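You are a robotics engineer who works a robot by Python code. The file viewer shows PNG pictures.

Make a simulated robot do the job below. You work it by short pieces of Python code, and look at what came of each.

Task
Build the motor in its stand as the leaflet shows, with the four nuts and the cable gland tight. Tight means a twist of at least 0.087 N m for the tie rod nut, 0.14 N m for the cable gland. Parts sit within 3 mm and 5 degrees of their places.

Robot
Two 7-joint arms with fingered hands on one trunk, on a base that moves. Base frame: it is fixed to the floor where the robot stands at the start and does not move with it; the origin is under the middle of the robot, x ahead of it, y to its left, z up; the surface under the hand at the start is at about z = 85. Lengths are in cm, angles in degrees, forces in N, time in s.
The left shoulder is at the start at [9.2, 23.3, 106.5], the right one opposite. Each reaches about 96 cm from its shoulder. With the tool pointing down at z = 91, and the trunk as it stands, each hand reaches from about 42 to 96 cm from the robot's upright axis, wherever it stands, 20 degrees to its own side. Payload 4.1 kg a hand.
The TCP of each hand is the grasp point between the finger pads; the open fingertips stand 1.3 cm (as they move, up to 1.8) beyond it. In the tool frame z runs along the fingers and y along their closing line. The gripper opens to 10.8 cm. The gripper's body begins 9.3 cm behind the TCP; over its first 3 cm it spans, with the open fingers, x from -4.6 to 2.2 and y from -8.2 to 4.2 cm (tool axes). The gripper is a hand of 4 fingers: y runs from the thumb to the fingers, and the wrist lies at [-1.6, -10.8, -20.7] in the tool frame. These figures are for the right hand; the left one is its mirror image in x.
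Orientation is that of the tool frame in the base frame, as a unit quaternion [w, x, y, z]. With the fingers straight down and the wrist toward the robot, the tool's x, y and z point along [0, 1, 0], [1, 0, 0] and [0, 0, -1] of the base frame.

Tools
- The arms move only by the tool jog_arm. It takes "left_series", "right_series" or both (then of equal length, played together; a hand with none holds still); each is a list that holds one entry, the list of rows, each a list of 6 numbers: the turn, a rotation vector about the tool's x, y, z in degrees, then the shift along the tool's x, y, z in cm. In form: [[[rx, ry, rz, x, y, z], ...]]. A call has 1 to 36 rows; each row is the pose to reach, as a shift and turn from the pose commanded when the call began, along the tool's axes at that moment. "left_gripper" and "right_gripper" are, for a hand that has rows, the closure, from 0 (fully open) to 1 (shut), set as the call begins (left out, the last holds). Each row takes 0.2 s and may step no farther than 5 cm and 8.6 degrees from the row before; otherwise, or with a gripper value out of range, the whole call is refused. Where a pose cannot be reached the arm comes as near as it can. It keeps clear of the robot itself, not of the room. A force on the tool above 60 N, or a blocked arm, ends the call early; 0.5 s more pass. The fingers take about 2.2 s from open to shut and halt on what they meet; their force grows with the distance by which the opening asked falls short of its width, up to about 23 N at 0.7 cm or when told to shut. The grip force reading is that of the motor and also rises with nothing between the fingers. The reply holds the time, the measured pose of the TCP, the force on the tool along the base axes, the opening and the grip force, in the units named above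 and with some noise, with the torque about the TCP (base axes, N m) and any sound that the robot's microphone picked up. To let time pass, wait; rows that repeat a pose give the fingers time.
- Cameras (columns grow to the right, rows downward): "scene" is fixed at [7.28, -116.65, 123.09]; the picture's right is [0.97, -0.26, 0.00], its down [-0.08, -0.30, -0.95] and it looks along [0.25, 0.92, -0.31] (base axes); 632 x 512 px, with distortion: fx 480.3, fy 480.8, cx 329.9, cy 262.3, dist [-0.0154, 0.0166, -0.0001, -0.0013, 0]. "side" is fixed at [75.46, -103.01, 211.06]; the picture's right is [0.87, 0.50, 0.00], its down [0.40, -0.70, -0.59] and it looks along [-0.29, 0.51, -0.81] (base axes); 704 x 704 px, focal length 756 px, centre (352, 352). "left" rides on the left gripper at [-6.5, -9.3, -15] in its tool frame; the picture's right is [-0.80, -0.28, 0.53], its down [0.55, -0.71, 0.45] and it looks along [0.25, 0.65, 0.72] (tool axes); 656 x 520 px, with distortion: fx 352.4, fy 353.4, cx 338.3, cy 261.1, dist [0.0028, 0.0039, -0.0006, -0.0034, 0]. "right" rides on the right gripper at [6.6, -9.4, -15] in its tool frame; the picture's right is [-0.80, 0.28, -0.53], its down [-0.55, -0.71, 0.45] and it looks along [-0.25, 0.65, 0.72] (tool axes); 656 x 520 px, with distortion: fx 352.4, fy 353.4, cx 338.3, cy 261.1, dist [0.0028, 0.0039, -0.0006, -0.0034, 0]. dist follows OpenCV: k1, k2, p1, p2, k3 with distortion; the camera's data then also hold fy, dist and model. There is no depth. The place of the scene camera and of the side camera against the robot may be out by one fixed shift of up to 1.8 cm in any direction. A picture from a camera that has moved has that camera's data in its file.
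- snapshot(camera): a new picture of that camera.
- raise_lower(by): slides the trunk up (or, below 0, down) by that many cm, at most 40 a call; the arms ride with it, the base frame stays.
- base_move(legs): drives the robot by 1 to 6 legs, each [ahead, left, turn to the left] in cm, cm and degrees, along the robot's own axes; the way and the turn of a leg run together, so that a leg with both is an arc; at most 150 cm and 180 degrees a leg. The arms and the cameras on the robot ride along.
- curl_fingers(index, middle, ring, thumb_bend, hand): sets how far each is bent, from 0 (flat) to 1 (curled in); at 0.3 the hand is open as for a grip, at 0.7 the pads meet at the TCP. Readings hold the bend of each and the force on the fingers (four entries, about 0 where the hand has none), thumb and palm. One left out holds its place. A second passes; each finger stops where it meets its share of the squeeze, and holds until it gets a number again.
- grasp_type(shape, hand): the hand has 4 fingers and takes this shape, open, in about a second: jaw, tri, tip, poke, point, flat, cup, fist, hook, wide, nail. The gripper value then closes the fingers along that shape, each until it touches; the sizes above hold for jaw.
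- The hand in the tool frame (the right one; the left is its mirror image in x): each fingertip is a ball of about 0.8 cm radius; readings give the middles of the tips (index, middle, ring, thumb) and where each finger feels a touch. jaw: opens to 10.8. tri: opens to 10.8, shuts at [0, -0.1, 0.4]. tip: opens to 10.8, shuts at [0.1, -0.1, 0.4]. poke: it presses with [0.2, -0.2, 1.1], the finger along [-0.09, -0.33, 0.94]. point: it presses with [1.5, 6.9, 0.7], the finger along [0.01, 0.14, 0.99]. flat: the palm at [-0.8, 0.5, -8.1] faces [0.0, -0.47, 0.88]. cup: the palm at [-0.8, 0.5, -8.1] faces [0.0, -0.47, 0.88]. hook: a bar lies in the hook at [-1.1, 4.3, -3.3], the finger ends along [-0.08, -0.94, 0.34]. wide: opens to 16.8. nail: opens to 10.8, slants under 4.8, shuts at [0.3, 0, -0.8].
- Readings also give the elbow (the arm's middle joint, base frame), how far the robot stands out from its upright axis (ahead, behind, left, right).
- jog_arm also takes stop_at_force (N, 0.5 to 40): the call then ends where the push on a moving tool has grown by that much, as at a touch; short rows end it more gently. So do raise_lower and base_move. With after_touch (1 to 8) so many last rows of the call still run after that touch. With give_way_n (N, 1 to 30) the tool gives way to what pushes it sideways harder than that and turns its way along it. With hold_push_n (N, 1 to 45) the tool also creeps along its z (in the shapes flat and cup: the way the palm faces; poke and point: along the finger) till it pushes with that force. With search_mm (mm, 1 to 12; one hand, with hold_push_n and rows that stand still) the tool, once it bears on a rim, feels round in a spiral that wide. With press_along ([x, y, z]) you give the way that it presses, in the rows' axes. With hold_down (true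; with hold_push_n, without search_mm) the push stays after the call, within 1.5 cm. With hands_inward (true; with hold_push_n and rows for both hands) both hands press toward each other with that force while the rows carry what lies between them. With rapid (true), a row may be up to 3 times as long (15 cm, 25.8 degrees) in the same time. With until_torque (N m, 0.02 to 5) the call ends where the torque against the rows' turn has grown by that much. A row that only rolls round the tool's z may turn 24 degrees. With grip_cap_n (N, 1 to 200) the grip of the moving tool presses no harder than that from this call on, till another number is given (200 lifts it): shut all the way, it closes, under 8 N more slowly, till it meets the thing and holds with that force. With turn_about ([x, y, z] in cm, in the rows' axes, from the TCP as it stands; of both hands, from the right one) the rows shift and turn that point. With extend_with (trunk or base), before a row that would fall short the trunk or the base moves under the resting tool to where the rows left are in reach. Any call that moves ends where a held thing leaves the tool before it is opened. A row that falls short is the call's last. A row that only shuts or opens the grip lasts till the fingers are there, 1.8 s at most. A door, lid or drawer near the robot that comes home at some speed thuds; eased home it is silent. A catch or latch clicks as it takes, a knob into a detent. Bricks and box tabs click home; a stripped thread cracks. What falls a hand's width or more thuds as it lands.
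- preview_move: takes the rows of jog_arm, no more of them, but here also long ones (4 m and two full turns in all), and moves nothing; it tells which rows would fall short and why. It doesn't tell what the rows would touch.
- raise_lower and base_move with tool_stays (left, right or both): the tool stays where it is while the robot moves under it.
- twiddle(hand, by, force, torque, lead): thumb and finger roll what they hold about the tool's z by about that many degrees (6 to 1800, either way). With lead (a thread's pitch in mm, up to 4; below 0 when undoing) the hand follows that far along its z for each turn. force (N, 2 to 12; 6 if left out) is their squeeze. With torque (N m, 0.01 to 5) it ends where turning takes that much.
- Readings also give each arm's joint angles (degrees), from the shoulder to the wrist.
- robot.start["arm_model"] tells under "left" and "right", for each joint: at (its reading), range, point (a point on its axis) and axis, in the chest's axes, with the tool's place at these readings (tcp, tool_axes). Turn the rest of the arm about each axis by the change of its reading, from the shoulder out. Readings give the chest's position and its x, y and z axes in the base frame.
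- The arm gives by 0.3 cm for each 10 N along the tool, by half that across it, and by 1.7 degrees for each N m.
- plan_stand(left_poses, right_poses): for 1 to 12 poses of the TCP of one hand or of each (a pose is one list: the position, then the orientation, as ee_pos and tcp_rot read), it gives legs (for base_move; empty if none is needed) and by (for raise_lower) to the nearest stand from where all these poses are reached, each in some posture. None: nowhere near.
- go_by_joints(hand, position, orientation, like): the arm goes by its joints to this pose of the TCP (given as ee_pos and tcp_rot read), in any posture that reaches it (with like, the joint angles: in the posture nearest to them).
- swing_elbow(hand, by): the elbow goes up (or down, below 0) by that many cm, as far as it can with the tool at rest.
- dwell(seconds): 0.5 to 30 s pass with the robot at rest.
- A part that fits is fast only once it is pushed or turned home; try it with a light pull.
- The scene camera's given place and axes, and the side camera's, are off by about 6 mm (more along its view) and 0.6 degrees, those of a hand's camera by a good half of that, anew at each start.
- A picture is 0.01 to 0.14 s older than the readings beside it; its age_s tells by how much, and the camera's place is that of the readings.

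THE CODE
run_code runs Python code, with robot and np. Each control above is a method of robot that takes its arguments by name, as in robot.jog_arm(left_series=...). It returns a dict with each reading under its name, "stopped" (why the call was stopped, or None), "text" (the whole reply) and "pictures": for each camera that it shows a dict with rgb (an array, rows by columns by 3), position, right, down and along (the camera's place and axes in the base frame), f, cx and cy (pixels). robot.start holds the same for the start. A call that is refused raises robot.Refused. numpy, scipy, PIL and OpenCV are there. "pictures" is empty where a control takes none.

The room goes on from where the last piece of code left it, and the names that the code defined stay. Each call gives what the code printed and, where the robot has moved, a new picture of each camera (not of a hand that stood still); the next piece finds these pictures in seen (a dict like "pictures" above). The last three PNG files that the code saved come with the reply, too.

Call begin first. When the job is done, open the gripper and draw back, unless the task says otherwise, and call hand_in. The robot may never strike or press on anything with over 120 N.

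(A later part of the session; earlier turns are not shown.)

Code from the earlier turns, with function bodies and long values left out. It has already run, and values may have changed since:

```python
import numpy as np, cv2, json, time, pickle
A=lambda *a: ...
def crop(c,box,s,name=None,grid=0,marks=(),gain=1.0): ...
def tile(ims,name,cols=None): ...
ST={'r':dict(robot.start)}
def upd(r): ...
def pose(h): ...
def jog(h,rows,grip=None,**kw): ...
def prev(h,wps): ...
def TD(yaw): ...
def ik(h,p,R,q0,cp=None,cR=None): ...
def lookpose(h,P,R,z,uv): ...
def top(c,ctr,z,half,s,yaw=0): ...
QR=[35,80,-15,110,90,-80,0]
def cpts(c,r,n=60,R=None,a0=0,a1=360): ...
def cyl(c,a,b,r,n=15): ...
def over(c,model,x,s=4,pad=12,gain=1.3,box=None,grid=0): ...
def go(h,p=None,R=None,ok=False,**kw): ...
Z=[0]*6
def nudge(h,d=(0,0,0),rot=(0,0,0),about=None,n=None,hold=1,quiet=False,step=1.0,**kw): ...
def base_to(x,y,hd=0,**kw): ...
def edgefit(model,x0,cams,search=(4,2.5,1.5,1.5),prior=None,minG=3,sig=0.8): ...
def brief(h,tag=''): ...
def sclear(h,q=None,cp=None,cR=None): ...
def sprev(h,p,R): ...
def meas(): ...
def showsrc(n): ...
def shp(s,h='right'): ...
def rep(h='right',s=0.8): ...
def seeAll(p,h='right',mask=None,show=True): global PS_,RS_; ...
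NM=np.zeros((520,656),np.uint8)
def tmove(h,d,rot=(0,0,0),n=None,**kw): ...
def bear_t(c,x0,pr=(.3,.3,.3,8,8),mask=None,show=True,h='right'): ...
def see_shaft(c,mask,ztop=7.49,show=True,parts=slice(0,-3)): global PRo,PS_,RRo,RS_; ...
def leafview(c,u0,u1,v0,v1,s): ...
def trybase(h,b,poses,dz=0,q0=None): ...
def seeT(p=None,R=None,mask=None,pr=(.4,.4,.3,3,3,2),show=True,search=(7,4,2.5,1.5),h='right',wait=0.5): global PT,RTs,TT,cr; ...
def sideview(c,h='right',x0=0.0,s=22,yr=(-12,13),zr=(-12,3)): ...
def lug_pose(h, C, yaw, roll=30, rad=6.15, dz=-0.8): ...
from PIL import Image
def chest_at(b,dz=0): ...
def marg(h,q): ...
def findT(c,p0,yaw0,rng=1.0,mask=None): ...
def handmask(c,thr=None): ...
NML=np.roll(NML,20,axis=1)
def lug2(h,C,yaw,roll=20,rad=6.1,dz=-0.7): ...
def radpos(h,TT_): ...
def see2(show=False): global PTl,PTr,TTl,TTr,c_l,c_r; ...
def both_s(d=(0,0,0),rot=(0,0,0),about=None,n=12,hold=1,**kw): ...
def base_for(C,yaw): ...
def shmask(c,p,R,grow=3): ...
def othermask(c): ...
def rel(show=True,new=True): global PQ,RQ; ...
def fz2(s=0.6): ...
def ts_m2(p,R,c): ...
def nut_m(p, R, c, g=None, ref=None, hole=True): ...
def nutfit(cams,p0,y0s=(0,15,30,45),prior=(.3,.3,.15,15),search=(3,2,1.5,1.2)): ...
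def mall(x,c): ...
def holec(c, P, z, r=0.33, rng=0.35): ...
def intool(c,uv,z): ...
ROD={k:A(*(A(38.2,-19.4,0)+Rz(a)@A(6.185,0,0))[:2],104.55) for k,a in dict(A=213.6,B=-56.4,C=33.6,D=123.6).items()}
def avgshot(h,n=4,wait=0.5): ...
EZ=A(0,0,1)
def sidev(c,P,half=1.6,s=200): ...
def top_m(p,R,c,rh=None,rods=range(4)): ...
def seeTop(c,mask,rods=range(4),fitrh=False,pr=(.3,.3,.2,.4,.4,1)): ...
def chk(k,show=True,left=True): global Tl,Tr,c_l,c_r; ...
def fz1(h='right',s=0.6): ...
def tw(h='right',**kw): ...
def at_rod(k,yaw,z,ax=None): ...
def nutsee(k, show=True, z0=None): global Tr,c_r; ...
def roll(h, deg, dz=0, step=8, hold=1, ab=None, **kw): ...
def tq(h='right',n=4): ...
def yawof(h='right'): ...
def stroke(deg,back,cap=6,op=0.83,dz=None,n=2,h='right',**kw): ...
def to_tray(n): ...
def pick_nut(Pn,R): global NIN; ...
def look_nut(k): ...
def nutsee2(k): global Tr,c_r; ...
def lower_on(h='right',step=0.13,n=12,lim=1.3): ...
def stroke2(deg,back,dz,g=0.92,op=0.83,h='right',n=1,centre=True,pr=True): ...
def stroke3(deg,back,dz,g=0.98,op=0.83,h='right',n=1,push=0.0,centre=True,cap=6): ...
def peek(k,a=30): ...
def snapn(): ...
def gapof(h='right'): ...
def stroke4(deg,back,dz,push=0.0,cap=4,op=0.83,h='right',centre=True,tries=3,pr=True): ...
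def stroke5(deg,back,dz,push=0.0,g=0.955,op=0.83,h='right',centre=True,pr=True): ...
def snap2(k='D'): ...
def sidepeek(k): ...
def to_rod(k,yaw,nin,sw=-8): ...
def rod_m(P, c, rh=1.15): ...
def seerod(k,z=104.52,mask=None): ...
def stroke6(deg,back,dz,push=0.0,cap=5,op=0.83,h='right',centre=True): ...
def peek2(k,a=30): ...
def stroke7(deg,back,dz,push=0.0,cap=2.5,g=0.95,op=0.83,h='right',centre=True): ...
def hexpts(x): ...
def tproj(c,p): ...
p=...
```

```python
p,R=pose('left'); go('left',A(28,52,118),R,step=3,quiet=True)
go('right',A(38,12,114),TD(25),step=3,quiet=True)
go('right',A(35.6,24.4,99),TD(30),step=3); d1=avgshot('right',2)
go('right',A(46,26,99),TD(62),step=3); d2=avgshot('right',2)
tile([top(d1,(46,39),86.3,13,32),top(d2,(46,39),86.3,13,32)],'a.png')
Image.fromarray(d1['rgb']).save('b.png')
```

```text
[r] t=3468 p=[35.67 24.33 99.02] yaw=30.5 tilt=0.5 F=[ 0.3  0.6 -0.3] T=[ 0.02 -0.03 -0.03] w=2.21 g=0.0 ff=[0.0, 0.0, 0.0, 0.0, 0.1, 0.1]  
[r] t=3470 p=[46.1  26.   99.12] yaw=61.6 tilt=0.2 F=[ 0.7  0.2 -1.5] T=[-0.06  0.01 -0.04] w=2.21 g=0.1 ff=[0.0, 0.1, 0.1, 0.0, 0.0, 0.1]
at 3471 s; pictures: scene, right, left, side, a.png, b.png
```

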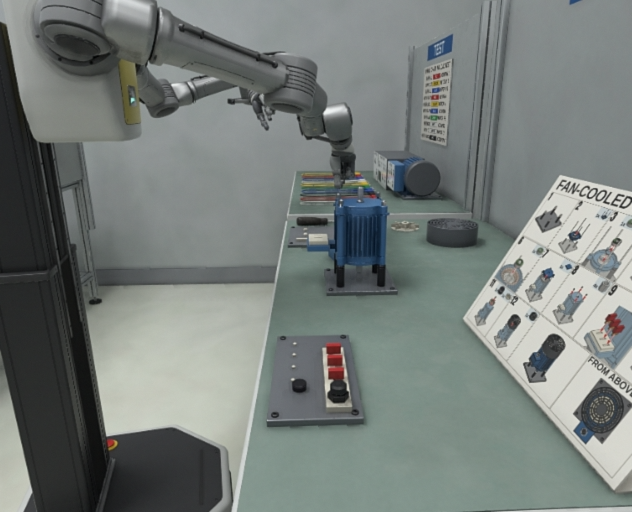

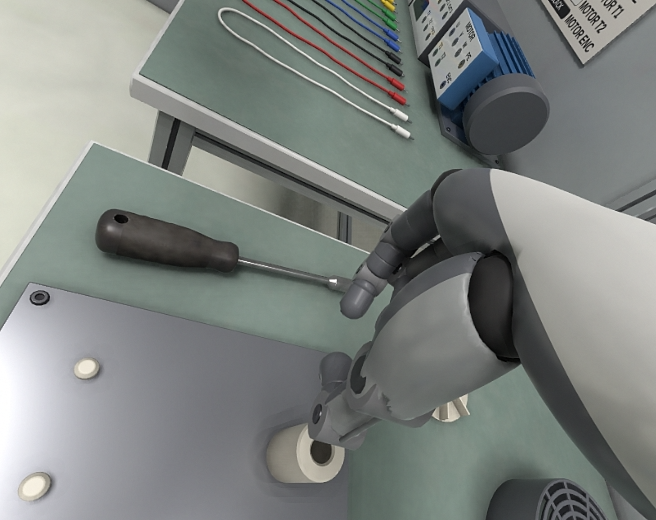

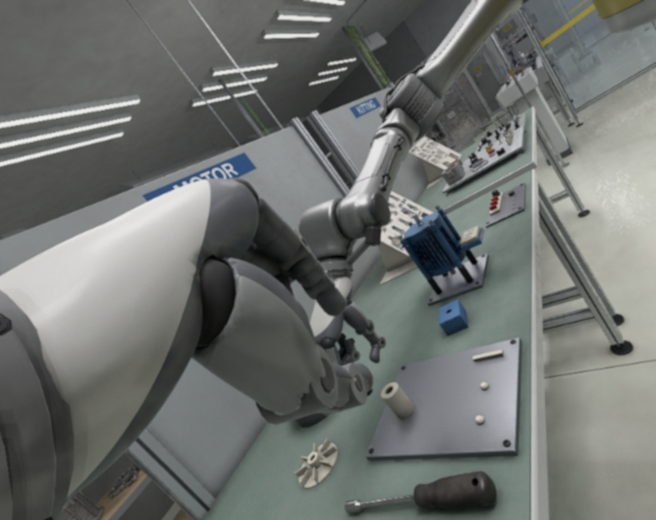

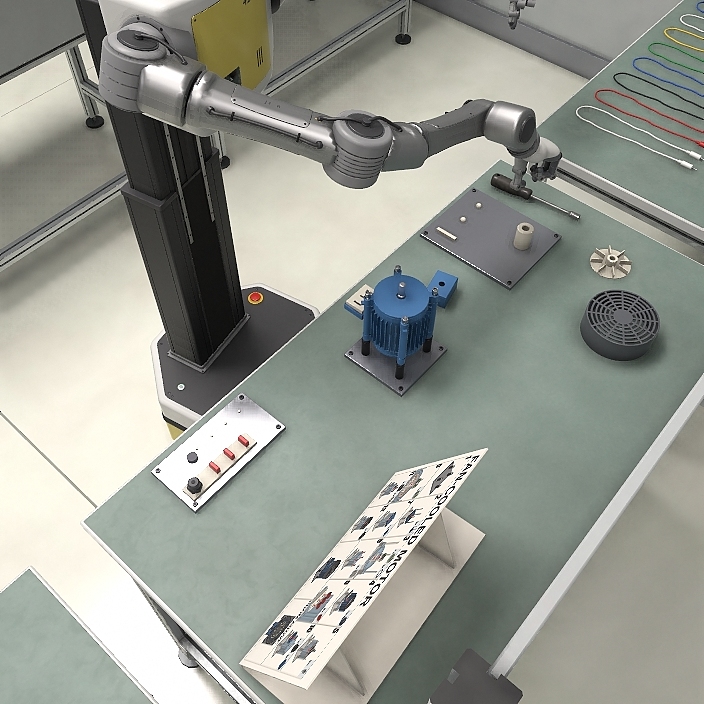

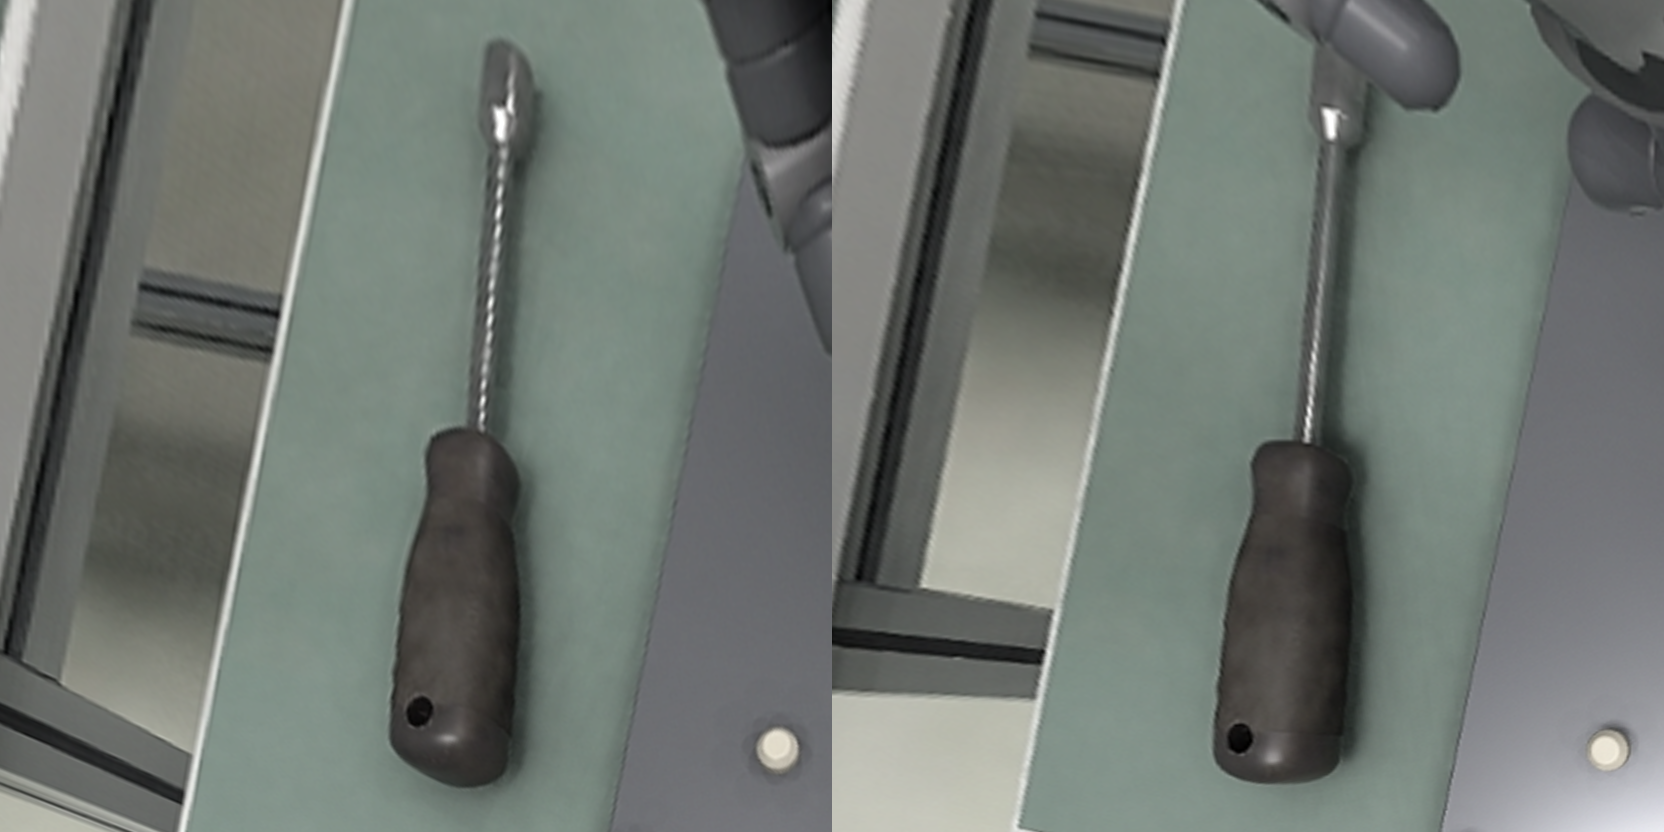

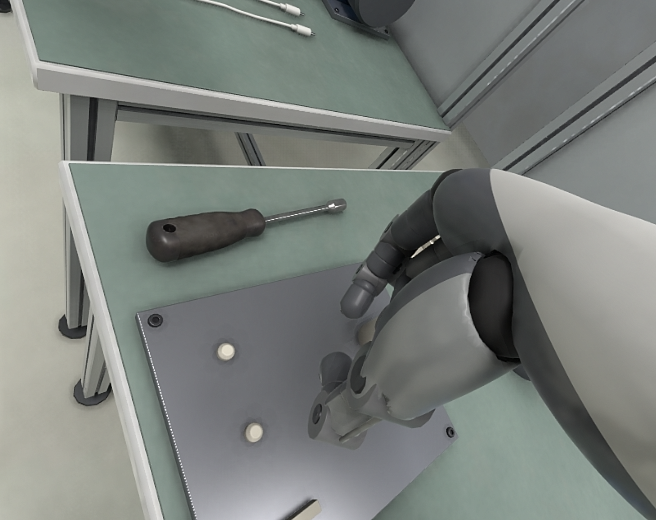

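```python
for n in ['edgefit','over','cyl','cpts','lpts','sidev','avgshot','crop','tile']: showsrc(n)
d3=avgshot('left',2)
tile([crop(d1,(135,175,360,290),5,grid=20),crop(d2,(85,190,360,305),4,grid=20)],'a.png')
```

```text
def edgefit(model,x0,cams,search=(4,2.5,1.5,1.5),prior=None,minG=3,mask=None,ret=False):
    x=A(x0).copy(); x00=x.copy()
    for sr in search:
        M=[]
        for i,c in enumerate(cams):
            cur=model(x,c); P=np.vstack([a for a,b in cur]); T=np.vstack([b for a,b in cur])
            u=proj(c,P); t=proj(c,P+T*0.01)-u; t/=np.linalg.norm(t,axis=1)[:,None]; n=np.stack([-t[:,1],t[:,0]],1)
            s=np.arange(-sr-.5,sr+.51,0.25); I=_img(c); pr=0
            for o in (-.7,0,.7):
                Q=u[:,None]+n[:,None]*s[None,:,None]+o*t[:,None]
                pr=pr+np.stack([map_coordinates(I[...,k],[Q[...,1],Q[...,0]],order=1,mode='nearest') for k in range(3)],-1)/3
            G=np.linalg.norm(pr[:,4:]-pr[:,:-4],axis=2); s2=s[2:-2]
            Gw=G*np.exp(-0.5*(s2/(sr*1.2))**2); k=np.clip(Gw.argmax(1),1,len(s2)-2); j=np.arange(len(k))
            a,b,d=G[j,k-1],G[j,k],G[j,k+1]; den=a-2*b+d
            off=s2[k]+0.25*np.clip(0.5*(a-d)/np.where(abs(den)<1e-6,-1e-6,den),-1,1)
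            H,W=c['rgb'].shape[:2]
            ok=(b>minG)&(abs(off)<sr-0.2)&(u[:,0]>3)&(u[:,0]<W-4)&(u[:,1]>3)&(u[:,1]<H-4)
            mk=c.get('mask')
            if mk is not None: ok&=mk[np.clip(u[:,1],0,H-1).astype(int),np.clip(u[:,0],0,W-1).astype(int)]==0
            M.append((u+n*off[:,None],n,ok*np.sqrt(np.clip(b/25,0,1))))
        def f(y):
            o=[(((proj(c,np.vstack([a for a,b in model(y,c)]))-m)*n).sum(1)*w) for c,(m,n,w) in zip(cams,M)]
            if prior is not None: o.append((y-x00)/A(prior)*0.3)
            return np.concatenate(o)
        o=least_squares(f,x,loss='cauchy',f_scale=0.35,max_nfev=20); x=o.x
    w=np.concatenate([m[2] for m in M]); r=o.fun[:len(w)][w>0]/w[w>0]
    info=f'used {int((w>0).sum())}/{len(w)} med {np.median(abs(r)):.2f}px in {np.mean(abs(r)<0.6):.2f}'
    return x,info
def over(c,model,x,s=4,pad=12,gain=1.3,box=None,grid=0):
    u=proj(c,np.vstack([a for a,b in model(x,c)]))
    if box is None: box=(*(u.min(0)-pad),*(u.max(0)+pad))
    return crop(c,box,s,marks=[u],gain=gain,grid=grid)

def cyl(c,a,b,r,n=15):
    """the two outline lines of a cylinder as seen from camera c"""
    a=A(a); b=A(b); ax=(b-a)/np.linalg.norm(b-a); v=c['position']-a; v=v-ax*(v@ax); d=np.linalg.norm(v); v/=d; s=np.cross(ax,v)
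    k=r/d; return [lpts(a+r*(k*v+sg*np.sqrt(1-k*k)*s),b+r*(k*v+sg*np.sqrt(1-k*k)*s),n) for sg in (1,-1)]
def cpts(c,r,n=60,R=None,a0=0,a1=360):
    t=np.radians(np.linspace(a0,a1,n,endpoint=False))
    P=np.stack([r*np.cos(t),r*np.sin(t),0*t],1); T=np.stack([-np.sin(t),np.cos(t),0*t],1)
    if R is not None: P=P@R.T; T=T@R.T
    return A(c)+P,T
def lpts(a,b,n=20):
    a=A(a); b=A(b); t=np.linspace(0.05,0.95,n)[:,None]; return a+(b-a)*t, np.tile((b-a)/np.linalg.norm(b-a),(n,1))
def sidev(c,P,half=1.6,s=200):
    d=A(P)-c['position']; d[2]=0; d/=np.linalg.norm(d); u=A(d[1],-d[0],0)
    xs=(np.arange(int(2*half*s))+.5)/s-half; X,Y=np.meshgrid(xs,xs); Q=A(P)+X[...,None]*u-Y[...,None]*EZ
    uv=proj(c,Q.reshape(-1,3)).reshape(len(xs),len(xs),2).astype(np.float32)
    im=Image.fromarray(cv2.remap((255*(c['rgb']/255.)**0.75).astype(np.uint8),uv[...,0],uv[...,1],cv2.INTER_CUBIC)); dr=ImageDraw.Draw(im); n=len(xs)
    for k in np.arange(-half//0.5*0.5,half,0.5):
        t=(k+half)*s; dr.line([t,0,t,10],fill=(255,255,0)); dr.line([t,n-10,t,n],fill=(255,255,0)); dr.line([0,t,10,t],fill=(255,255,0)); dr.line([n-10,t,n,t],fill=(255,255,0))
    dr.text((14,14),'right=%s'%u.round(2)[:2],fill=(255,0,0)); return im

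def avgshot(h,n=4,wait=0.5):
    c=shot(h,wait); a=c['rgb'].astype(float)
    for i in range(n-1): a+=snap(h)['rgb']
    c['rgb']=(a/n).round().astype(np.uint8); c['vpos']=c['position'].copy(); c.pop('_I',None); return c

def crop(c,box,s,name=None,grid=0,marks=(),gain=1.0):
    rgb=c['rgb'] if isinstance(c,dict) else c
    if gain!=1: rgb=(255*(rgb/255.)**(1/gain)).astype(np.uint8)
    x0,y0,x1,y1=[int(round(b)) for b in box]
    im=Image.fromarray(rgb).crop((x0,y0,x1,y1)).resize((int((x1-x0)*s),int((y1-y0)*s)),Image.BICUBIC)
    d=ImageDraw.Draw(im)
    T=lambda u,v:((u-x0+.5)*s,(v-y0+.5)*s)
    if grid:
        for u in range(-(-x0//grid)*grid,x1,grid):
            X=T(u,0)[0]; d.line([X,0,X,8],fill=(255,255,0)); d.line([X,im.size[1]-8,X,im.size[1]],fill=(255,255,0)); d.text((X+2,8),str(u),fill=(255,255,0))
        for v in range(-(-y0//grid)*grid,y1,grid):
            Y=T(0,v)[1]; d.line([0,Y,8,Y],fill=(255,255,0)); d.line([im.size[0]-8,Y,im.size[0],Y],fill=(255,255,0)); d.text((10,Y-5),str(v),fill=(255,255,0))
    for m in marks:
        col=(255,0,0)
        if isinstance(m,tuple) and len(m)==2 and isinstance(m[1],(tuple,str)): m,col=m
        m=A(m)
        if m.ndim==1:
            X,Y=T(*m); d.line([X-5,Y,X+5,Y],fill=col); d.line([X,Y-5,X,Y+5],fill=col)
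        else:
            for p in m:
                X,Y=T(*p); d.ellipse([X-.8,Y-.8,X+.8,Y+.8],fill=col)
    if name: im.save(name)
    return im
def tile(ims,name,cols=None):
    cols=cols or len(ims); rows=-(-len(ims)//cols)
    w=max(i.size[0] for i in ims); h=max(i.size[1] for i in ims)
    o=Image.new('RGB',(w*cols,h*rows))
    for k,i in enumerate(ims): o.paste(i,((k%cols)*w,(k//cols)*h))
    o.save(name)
at 3471 s; pictures: scene, side
```

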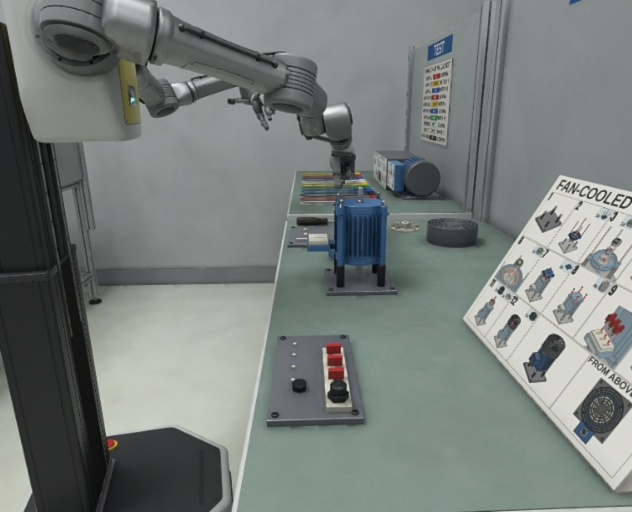

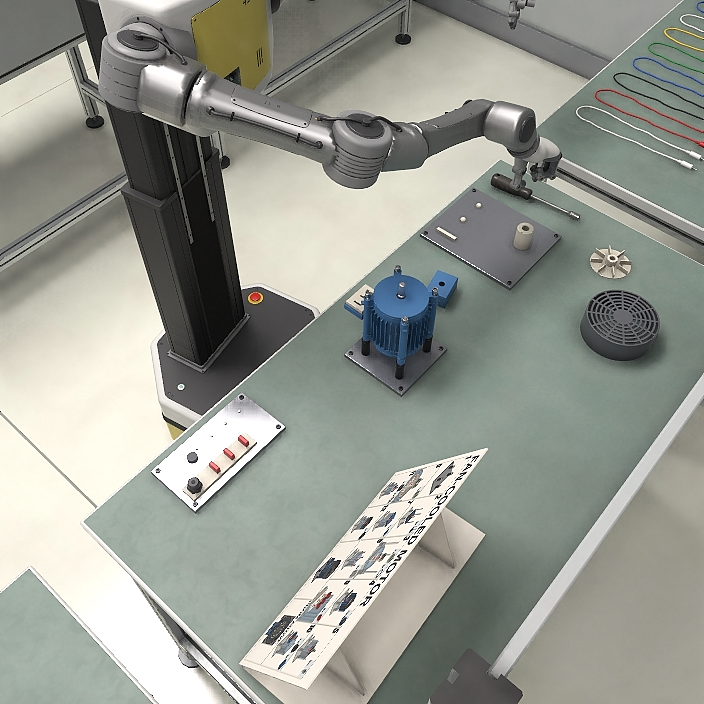

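```python
def frame_z(a):
    a=A(a)/np.linalg.norm(a); x=np.cross(a,EZ if abs(a[2])<0.9 else A(0,1,0)); x/=np.linalg.norm(x); return np.stack([x,np.cross(a,x),a],1)
def farside(c,P,a,r,n=8,span=65,sg=1):
    # the arc of an end circle that forms the outline; sg=+1: the end that points along a
    F=frame_z(a); v=F.T@(c['position']-P); an=np.degrees(np.arctan2(v[1],v[0]))
    if v[2]*sg>0: an+=180
    return cpts(P,r,n,F,an-span,an+span+2*span/(n-1)*0.99)
GD=A(1.55,0.3,0.65,22.0,10.3,2.3,1.22)   # handle r, shaft r, socket r, length, handle length, socket length, collar r
def drv_m(P,a,c,g=None,parts='hsk'):
    # P: socket tip centre; a: unit axis from the tip toward the handle
    g=GD if g is None else g; o=[]; L=g[3]
    if 'h' in parts: o+=cyl(c,P+a*(L-1.3),P+a*(L-5.8),g[0],10)+cyl(c,P+a*(L-g[4]+0.5),P+a*(L-g[4]+1.1),g[6],2)+[farside(c,P+a*(L-0.1),a,0.8,4,40,1),farside(c,P+a*(L-g[4]+0.08),a,g[6]-0.25,4,60,-1)]
    if 's' in parts: o+=cyl(c,P+a*(g[5]+0.9),P+a*(L-g[4]-1.0),g[1],14)
    if 'k' in parts: o+=cyl(c,P+a*0.2,P+a*(g[5]-0.4),g[2],6)+[farside(c,P+a*0.02,a,g[2]-0.04,5,60,-1)]
    return o
def dax(yaw,el): return A(np.cos(np.radians(el))*np.cos(np.radians(yaw)),np.cos(np.radians(el))*np.sin(np.radians(yaw)),np.sin(np.radians(el)))
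d1['mask']=NM; d2['mask']=NM; d3['mask']=NML
m=lambda x,c:drv_m(x[:3],dax(x[3],x[4]),c,x[5:])
x0=np.r_[57.0,36.0,85.8,176,2,GD]
x,inf=edgefit(m,x0,[d1,d2,d3],search=(7,5,3,2,1.5),prior=[2,2,.5,10,3,.3,.1,.1,1,1,.5,.2]); print(x.round(2),inf)
tile([over(d1,m,x,5),over(d2,m,x,4),over(d3,m,x,6)],'a.png',1)
```

```text
[ 57.46  36.12  85.91 175.5    1.78   1.69   0.01   0.62  23.05  10.47   2.3    1.3 ] used 183/231 med 0.32px in 0.75
at 3471 s; pictures: a.png
```

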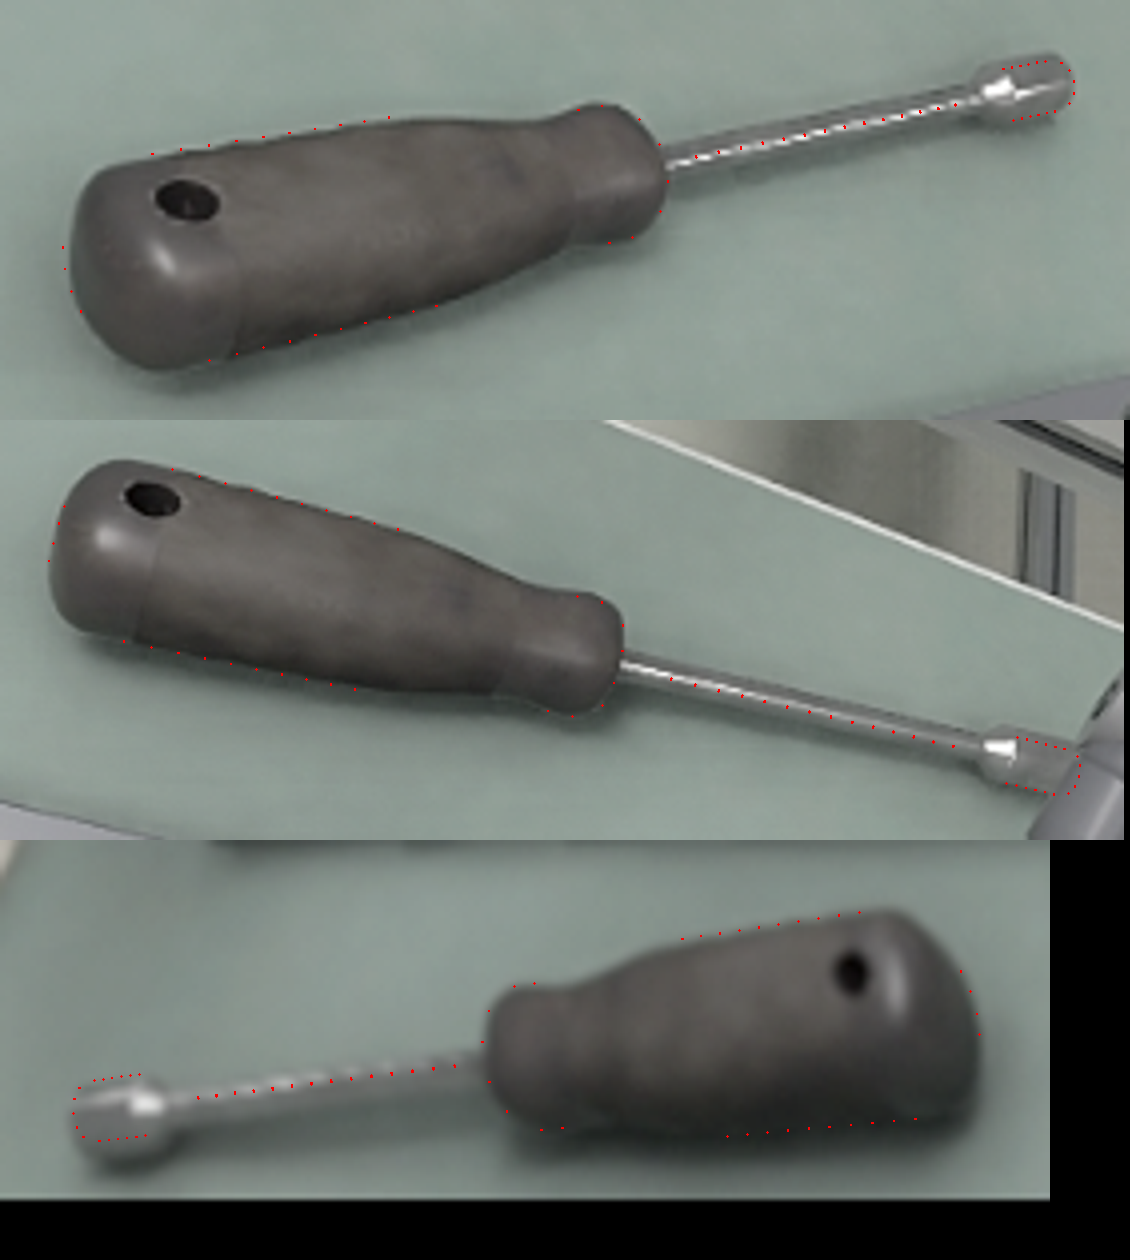

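```python
DRV0=dict(P=x[:3].copy(),a=dax(x[3],x[4]),yaw=x[3]); GD=A(1.68,0.34,0.72,23.0,10.45,2.3,1.3)
go('right',A(40,10,116),TD(40),step=3,quiet=True); go('right',A(32,-22,122),TD(30),step=3,quiet=True)
shp('tri','left'); jog('left',[Z]*3,grip=0.45,grip_cap_n=200)
Rg=TD(-94.5); G=DRV0['P']+DRV0['a']*14.3; print(G)
print(prev('left',[(G+A(0,0,8),Rg),(G,Rg)])[:300])
go('left',G+A(0,0,12),Rg,step=3); go('left',G+A(0,0,4),Rg,step=2); print(ST['r']['left_joint angles'],ST['r']['left_fingertips'],ST['r']['trunk travel left (down, up)'])
c=avgshot('left',2); c['mask']=NML
m=lambda x,cc:drv_m(DRV0['P']+A(x[0],x[1],0),DRV0['a'],cc)
over(c,m,(0,0),3,pad=30).save('a.png')
```

```text
[43.21 37.24 86.36]
every row is in reach
left fingertips at the last pose, as now bent (base frame): [[42.0, 33.5, 86.0], [43.9, 33.3, 86.0], [46.0, 37.7, 92.4], [43.9, 40.8, 86.1]]
[l] t=3482 p=[43.16 36.94 98.49] yaw=-94.6 tilt=0.1 F=[0.1 0.4 0. ] T=[-0.01  0.03  0.03] w=5.85 g=0.0 ff=[0.0, 0.0, 0.1, 0.0, 0.1, 0.0]  
[l] t=3484 p=[43.15 37.38 90.45] yaw=-94.5 tilt=0.1 F=[0.9 0.  0.1] T=[-0.02  0.01  0.03] w=5.85 g=0.0 ff=[0.0, 0.0, 0.1, 0.1, 0.0, 0.1]  
[37.7, 46.5, -27.5, 65.9, 92.6, -86.5, -85.8] [[-0.95, 3.76, 0.46], [0.88, 3.69, 0.42], [2.73, -0.76, -6.1], [0.43, -3.81, 0.26]] [-86.3, 7.7]
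at 3484 s; pictures: scene, right, left, side, a.png
```

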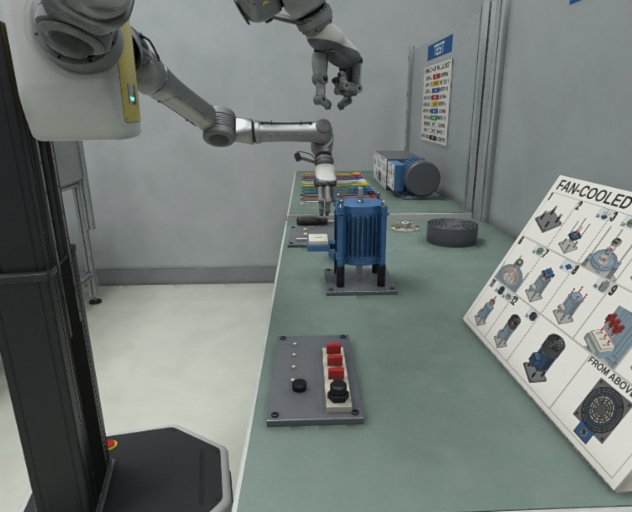

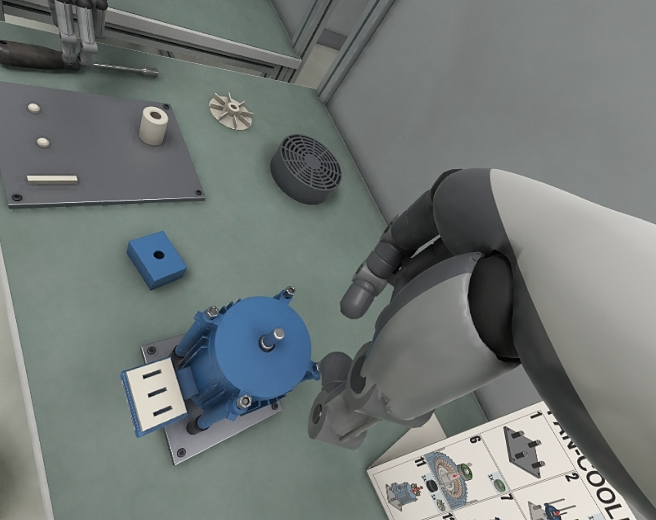

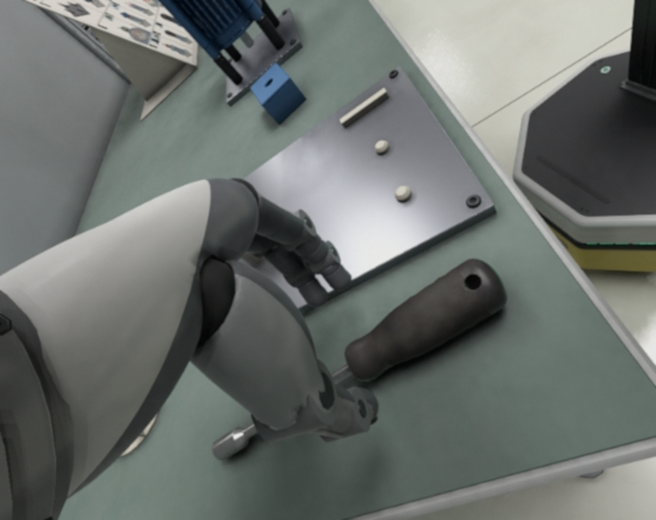

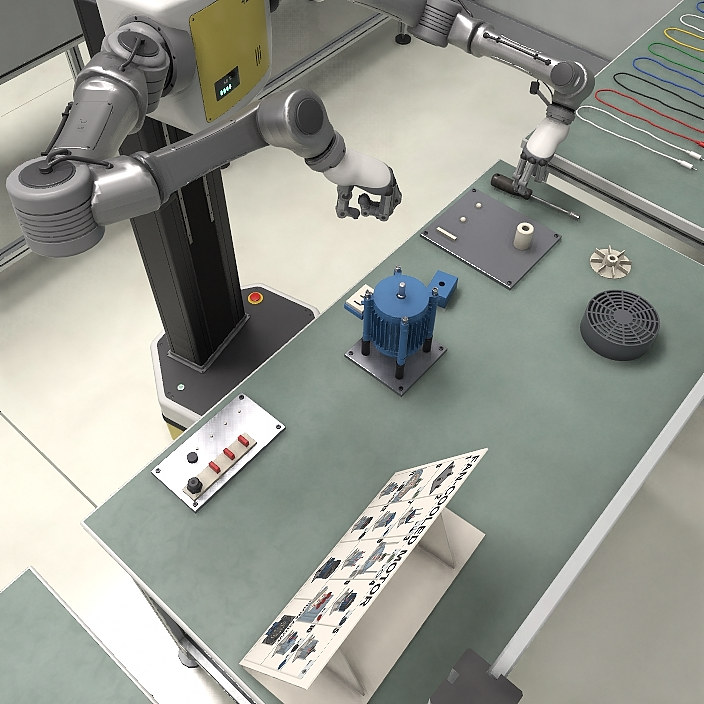

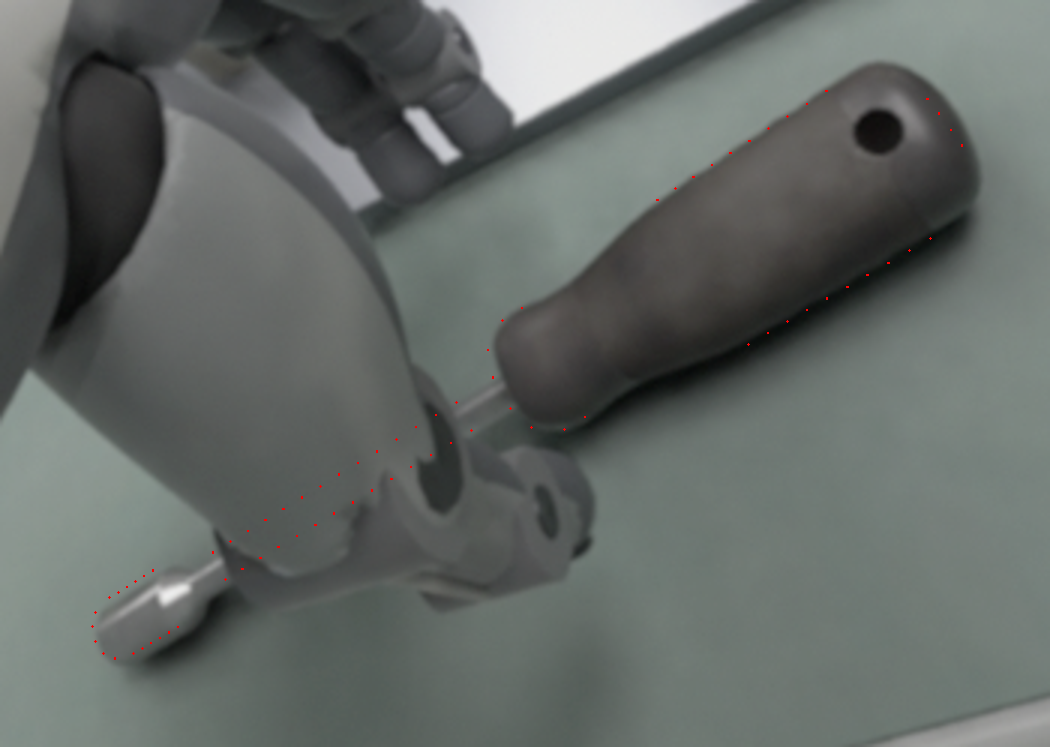

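```python
jog('left',[Z]*2,grip=0.55)
go('left',A(G[0]-0.1,G[1],87.6),Rg,step=1.0,quiet=True); go('left',A(G[0]-0.1,G[1],86.6),Rg,step=0.3,stop_at_force=4,ok=True); rep('left')
jog('left',[Z]*8,grip=1.0,grip_cap_n=16); rep('left')
nudge('left',(0,0,3),step=0.5); rep('left',1.5)
c=avgshot('left',2); c['mask']=NML
m=lambda x,cc:drv_m(x[:3],dax(x[3],x[4]),cc,parts='hk')
x1,inf=edgefit(m,np.r_[DRV0['P']+A(0,0,3),175.5,1.8],[c],search=(8,5,3,2),prior=[1,1,1,5,5]); print(x1.round(2),inf)
over(c,m,x1,2.5,pad=30).save('a.png')
```

```text
[l] t=3487 p=[43.12 37.2  86.65] yaw=-94.6 tilt=0.1 F=[-1.2 -0.8 -0.2] T=[ 0.03 -0.01  0.05] w=4.87 g=0.0 ff=[0.0, 0.0, 0.0, 0.0, 0.1, 0.0]  
  F [0.13, -0.34, -0.43] T [-0.02  0.    0.  ] w 4.87 g 0.0 ff [0.0, 0.0, 0.0, 0.1, 0.0, 0.0] 
     tips [[-0.91, 3.19, 0.4], [0.99, 3.15, 0.47], [2.73, -0.76, -6.1], [0.3, -3.2, 0.24]] touch None
  F [-0.22, -0.04, 0.17] T [ 0.   -0.01  0.03] w 2.13 g 15.8 ff [7.2, 7.0, 0.1, 0.0, 13.8, 0.0] 
     tips [[-1.01, 1.6, 0.39], [1.04, 1.76, 0.42], [2.82, -0.5, -7.1], [0.1, -2.05, 0.33]] touch [[-1.1, 1.04, 0.55], [1.02, 1.09, 0.48], None, [0.07, -1.47, 0.19]]
[l] t=3494 p=[43.11 37.16 89.72] yaw=-94.5 tilt=0.2 F=[-0.2  0.5 -0.9] T=[0.   0.05 0.02] w=2.12 g=15.6 ff=[7.6, 6.9, 0.1, 0.0, 14.3, 0.0]  
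  F [0.2, 0.17, -0.94] T [-0.02  0.01  0.05] w 2.12 g 16.3 ff [7.6, 6.8, 0.0, 0.0, 14.3, 0.1] 
     tips [[-1.01, 1.6, 0.39], [1.04, 1.76, 0.42], [2.82, -0.5, -7.1], [0.12, -1.91, 0.21]] touch [[-1.1, 1.05, 0.51], [1.0, 1.13, 0.39], None, [0.09, -1.55, 0.25]]
[ 57.28  36.05  88.48 175.69   2.04] used 27/49 med 0.38px in 0.59
at 3496 s; pictures: scene, left, side, a.png
```

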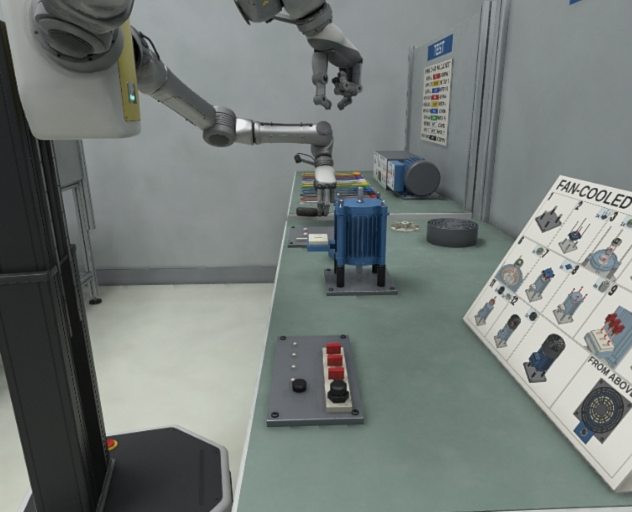

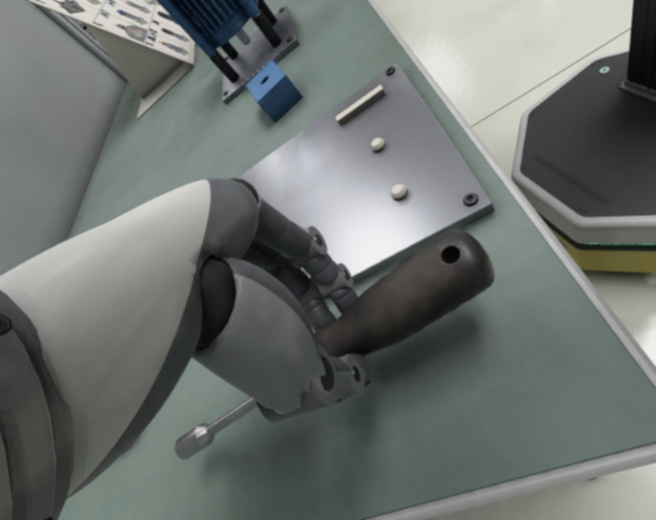

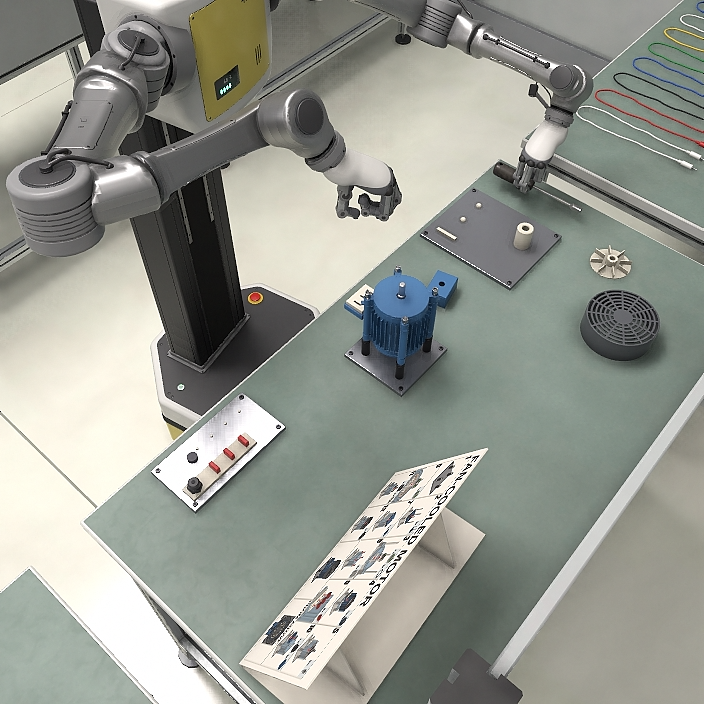

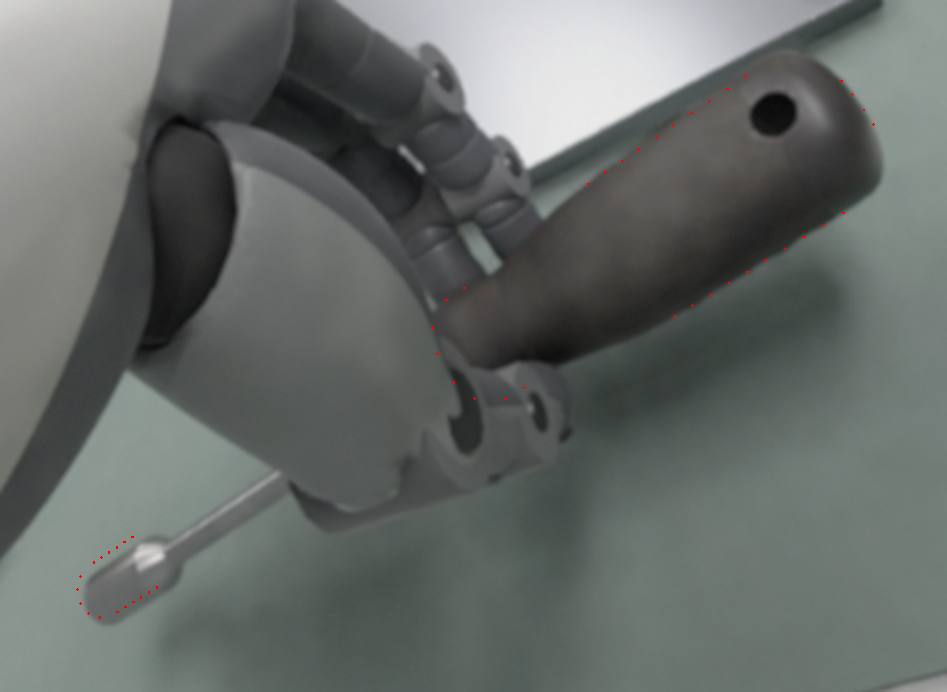

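```python
LG0=dict(p=A(43.11,37.17,86.65),R=Rg.copy())
def HZ(phi,pitch=0):
    z=dax(phi,-pitch); x=A(0,0,-1); x=x-z*(x@z); x/=np.linalg.norm(x); return np.stack([x,np.cross(z,x),z],1)
def yrange(P,b,dz,y0=60,q0=QR):
    cp,cR=chest_at(b,dz); q,e=ik('right',P,TD(y0),A(q0),cp,cR)
    if e>0.1: return None
    out=[]
    for sg in (-1,1):
        qq=q.copy(); y=y0
        while abs(y-y0)<170:
            q2,e=ik('right',P,TD(y+sg*10),qq,cp,cR)
            if e>0.1 or marg('right',q2)<4 or q2[3]<15: break
            qq=q2; y+=sg*10
        out.append(y)
    return out,q.round()
for b in ((-28,-28,0),(-20,-20,0),(-20,-10,0),(-28,-15,0),(-15,-25,0),(-22,-35,15)):
    print(b,[yrange(A(*ROD[k][:2],123),b,7) for k in 'AC'])
```

```text
(-28, -28, 0) [([0, 160], array([ 63.,  30., -49., 110.,  61., -77.,  21.])), ([-40, 110], array([ 73.,  17., -51.,  79.,  65., -70.,   7.]))]
(-20, -20, 0) [([10, 160], array([ 54.,  42., -45., 130.,  62., -80.,  26.])), ([0, 150], array([ 63.,  30., -48., 106.,  63., -76.,  17.]))]
(-20, -10, 0) [([30, 150], array([ 46.,  54., -35., 133.,  72., -77.,  16.])), ([0, 140], array([ 57.,  41., -42., 112.,  69., -76.,  10.]))]
(-28, -15, 0) [([0, 150], array([ 54.,  44., -40., 117.,  70., -77.,  11.])), ([-20, 130], array([ 65.,  31., -45.,  90.,  69., -74.,   2.]))]
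(-15, -25, 0) [([20, 170], array([ 57.,  36., -51., 136.,  56., -84.,  37.])), ([10, 160], array([ 64.,  26., -52., 112.,  58., -78.,  27.]))]
(-22, -35, 15) [([20, 170], array([ 56.,  40., -48., 127.,  53., -83.,  40.])), ([0, 160], array([ 64.,  30., -49., 101.,  56., -76.,  27.]))]
at 3496 s; pictures: none, as the robot has not moved
```

```python
B2=(-26,-22,0); cp,cR=chest_at(B2,7); q0=A(ST['r']['left_joint angles'])
print(B2,[yrange(A(*ROD[k][:2],123),B2,7)[0] for k in 'ABCD'])
for phi in (-110,-90,-70,-50,-30):
  for pit in (0,):
    for k in 'AC':
        q,e=ik('left',A(*ROD[k][:2],114),HZ(phi,pit),q0,cp,cR); print(phi,pit,k,q.round(),'e%.1f'%e,sclear('left',q,cp,cR))
```

```text
(-26, -22, 0) [[0, 150], [-10, 140], [-20, 130], [0, 160]]
-110 0 A [ 25.  30. -29.  98. 111. -37.  22.] e0.0 {'rotor': 29.6, 'rods': 8.3, 'leaf': 46.2, 'lid': 17.6, 'bench': 21.1}
-110 0 C [ 37.  28. -22.  70. 124. -53.   8.] e0.0 {'rotor': 21.1, 'rods': 15.0, 'leaf': 47.9, 'lid': 17.6, 'bench': 21.0}
-90 0 A [ 13.  24. -32. 111.  59. -19.  61.] e0.0 {'rotor': 35.3, 'rods': 10.1, 'leaf': 48.1, 'lid': 21.0, 'bench': 22.0}
-90 0 C [ 29.  35. -32.  92. 111. -18.  25.] e0.0 {'rotor': 25.6, 'rods': 12.3, 'leaf': 48.6, 'lid': 17.5, 'bench': 21.2}
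-70 0 A [ -2.  -8. -17. 116.  31. -32.  54.] e0.0 {'rotor': 42.5, 'rods': 12.5, 'leaf': 48.7, 'lid': 24.1, 'bench': 23.0}
-70 0 C [ 40.  47. -59. 103. 137.  26.  12.] e0.0 {'rotor': 32.4, 'rods': 9.8, 'leaf': 47.9, 'lid': 18.9, 'bench': 21.0}
-50 0 A [ 20.  28. -49. 121. 138.  54. -22.] e0.0 {'rotor': 46.6, 'rods': 15.2, 'leaf': 48.0, 'lid': 27.5, 'bench': 23.0}
-50 0 C [ 30.  37. -48. 108. 145.  46. -11.] e0.0 {'rotor': 38.3, 'rods': 8.1, 'leaf': 45.9, 'lid': 20.8, 'bench': 21.0}
-30 0 A [  9.   8. -43. 118. 119.  62. -32.] e0.0 {'rotor': 53.9, 'rods': 15.3, 'leaf': 46.1, 'lid': 31.0, 'bench': 23.0}
-30 0 C [ 20.  17. -35. 108. 132.  58. -26.] e0.0 {'rotor': 43.5, 'rods': 7.8, 'leaf': 42.7, 'lid': 23.0, 'bench': 21.2}
at 3496 s; pictures: none, as the robot has not moved
```

```python
go('left',A(43,34,106),Rg,step=2,quiet=True)
upd(robot.raise_lower(by=6.5))
base_to(-26,-22,0); brief('left'); brief('right')
print(prev('left',[(A(48,8,110),HZ(-110))])[:300])
go('left',A(48,8,110),HZ(-110),step=2,astep=4); rep('left'); print(ST['r']['left_joint angles'],ST['r']['chest position'])
```

```text
base [-26.12, -21.62, -0.5] None 
[l] t=3502 p=[ 37.13  13.55 112.48] yaw=-95.0 tilt=0.1 F=[ 0.4 -0.4 -1.6] T=[ 0.01  0.05 -0.02] w=2.03 g=16.2 ff=[7.0, 7.2, 0.1, 0.1, 14.4, 0.1]  
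[r] t=3502 p=[ 25.47 -42.5  128.61] yaw=29.6 tilt=0.3 F=[-0.5  0.1  0.6] T=[-0.02 -0.01 -0.01] w=2.21 g=0.0 ff=[0.0, 0.0, 0.0, 0.0, 0.0, 0.0]  
left hand would fall short: row 3, 4, 5 (row 3: the arm is stretched; short by 2.7 cm and 23.0 degrees; the last pose is in reach with the trunk moved by -10.0 cm; with extend_with the robot looks for a place from which the rows are in reach)
left fingertips at the last pose, as now bent (base frame
[l] t=3506 p=[ 41.55  11.49 111.4 ] yaw=-66.8 tilt=37.2 F=[-0.9  0.3 -0.6] T=[0.02 0.02 0.  ] w=2.03 g=16.1 ff=[6.9, 7.0, 0.1, 0.0, 14.4, 0.0]  left hand out of reach, approached as far as the arm can: row 12 (row 12: the arm is stretched; short by 0.5 cm and 4.0 degrees)
q [65.0, 35.1, -8.2, 15.9, 89.7, -109.1, -67.5]
Traceback (most recent call last):
  File "code492", line 5, in <module>
    go('left',A(48,8,110),HZ(-110),step=2,astep=4); rep('left'); print(ST['r']['left_joint angles'],ST['r']['chest position'])
    ~~^^^^^^^^^^^^^^^^^^^^^^^^^^^^^^^^^^^^^^^^^^^^
Short: move ended short
at 3506 s; pictures: scene, right, left, side
```

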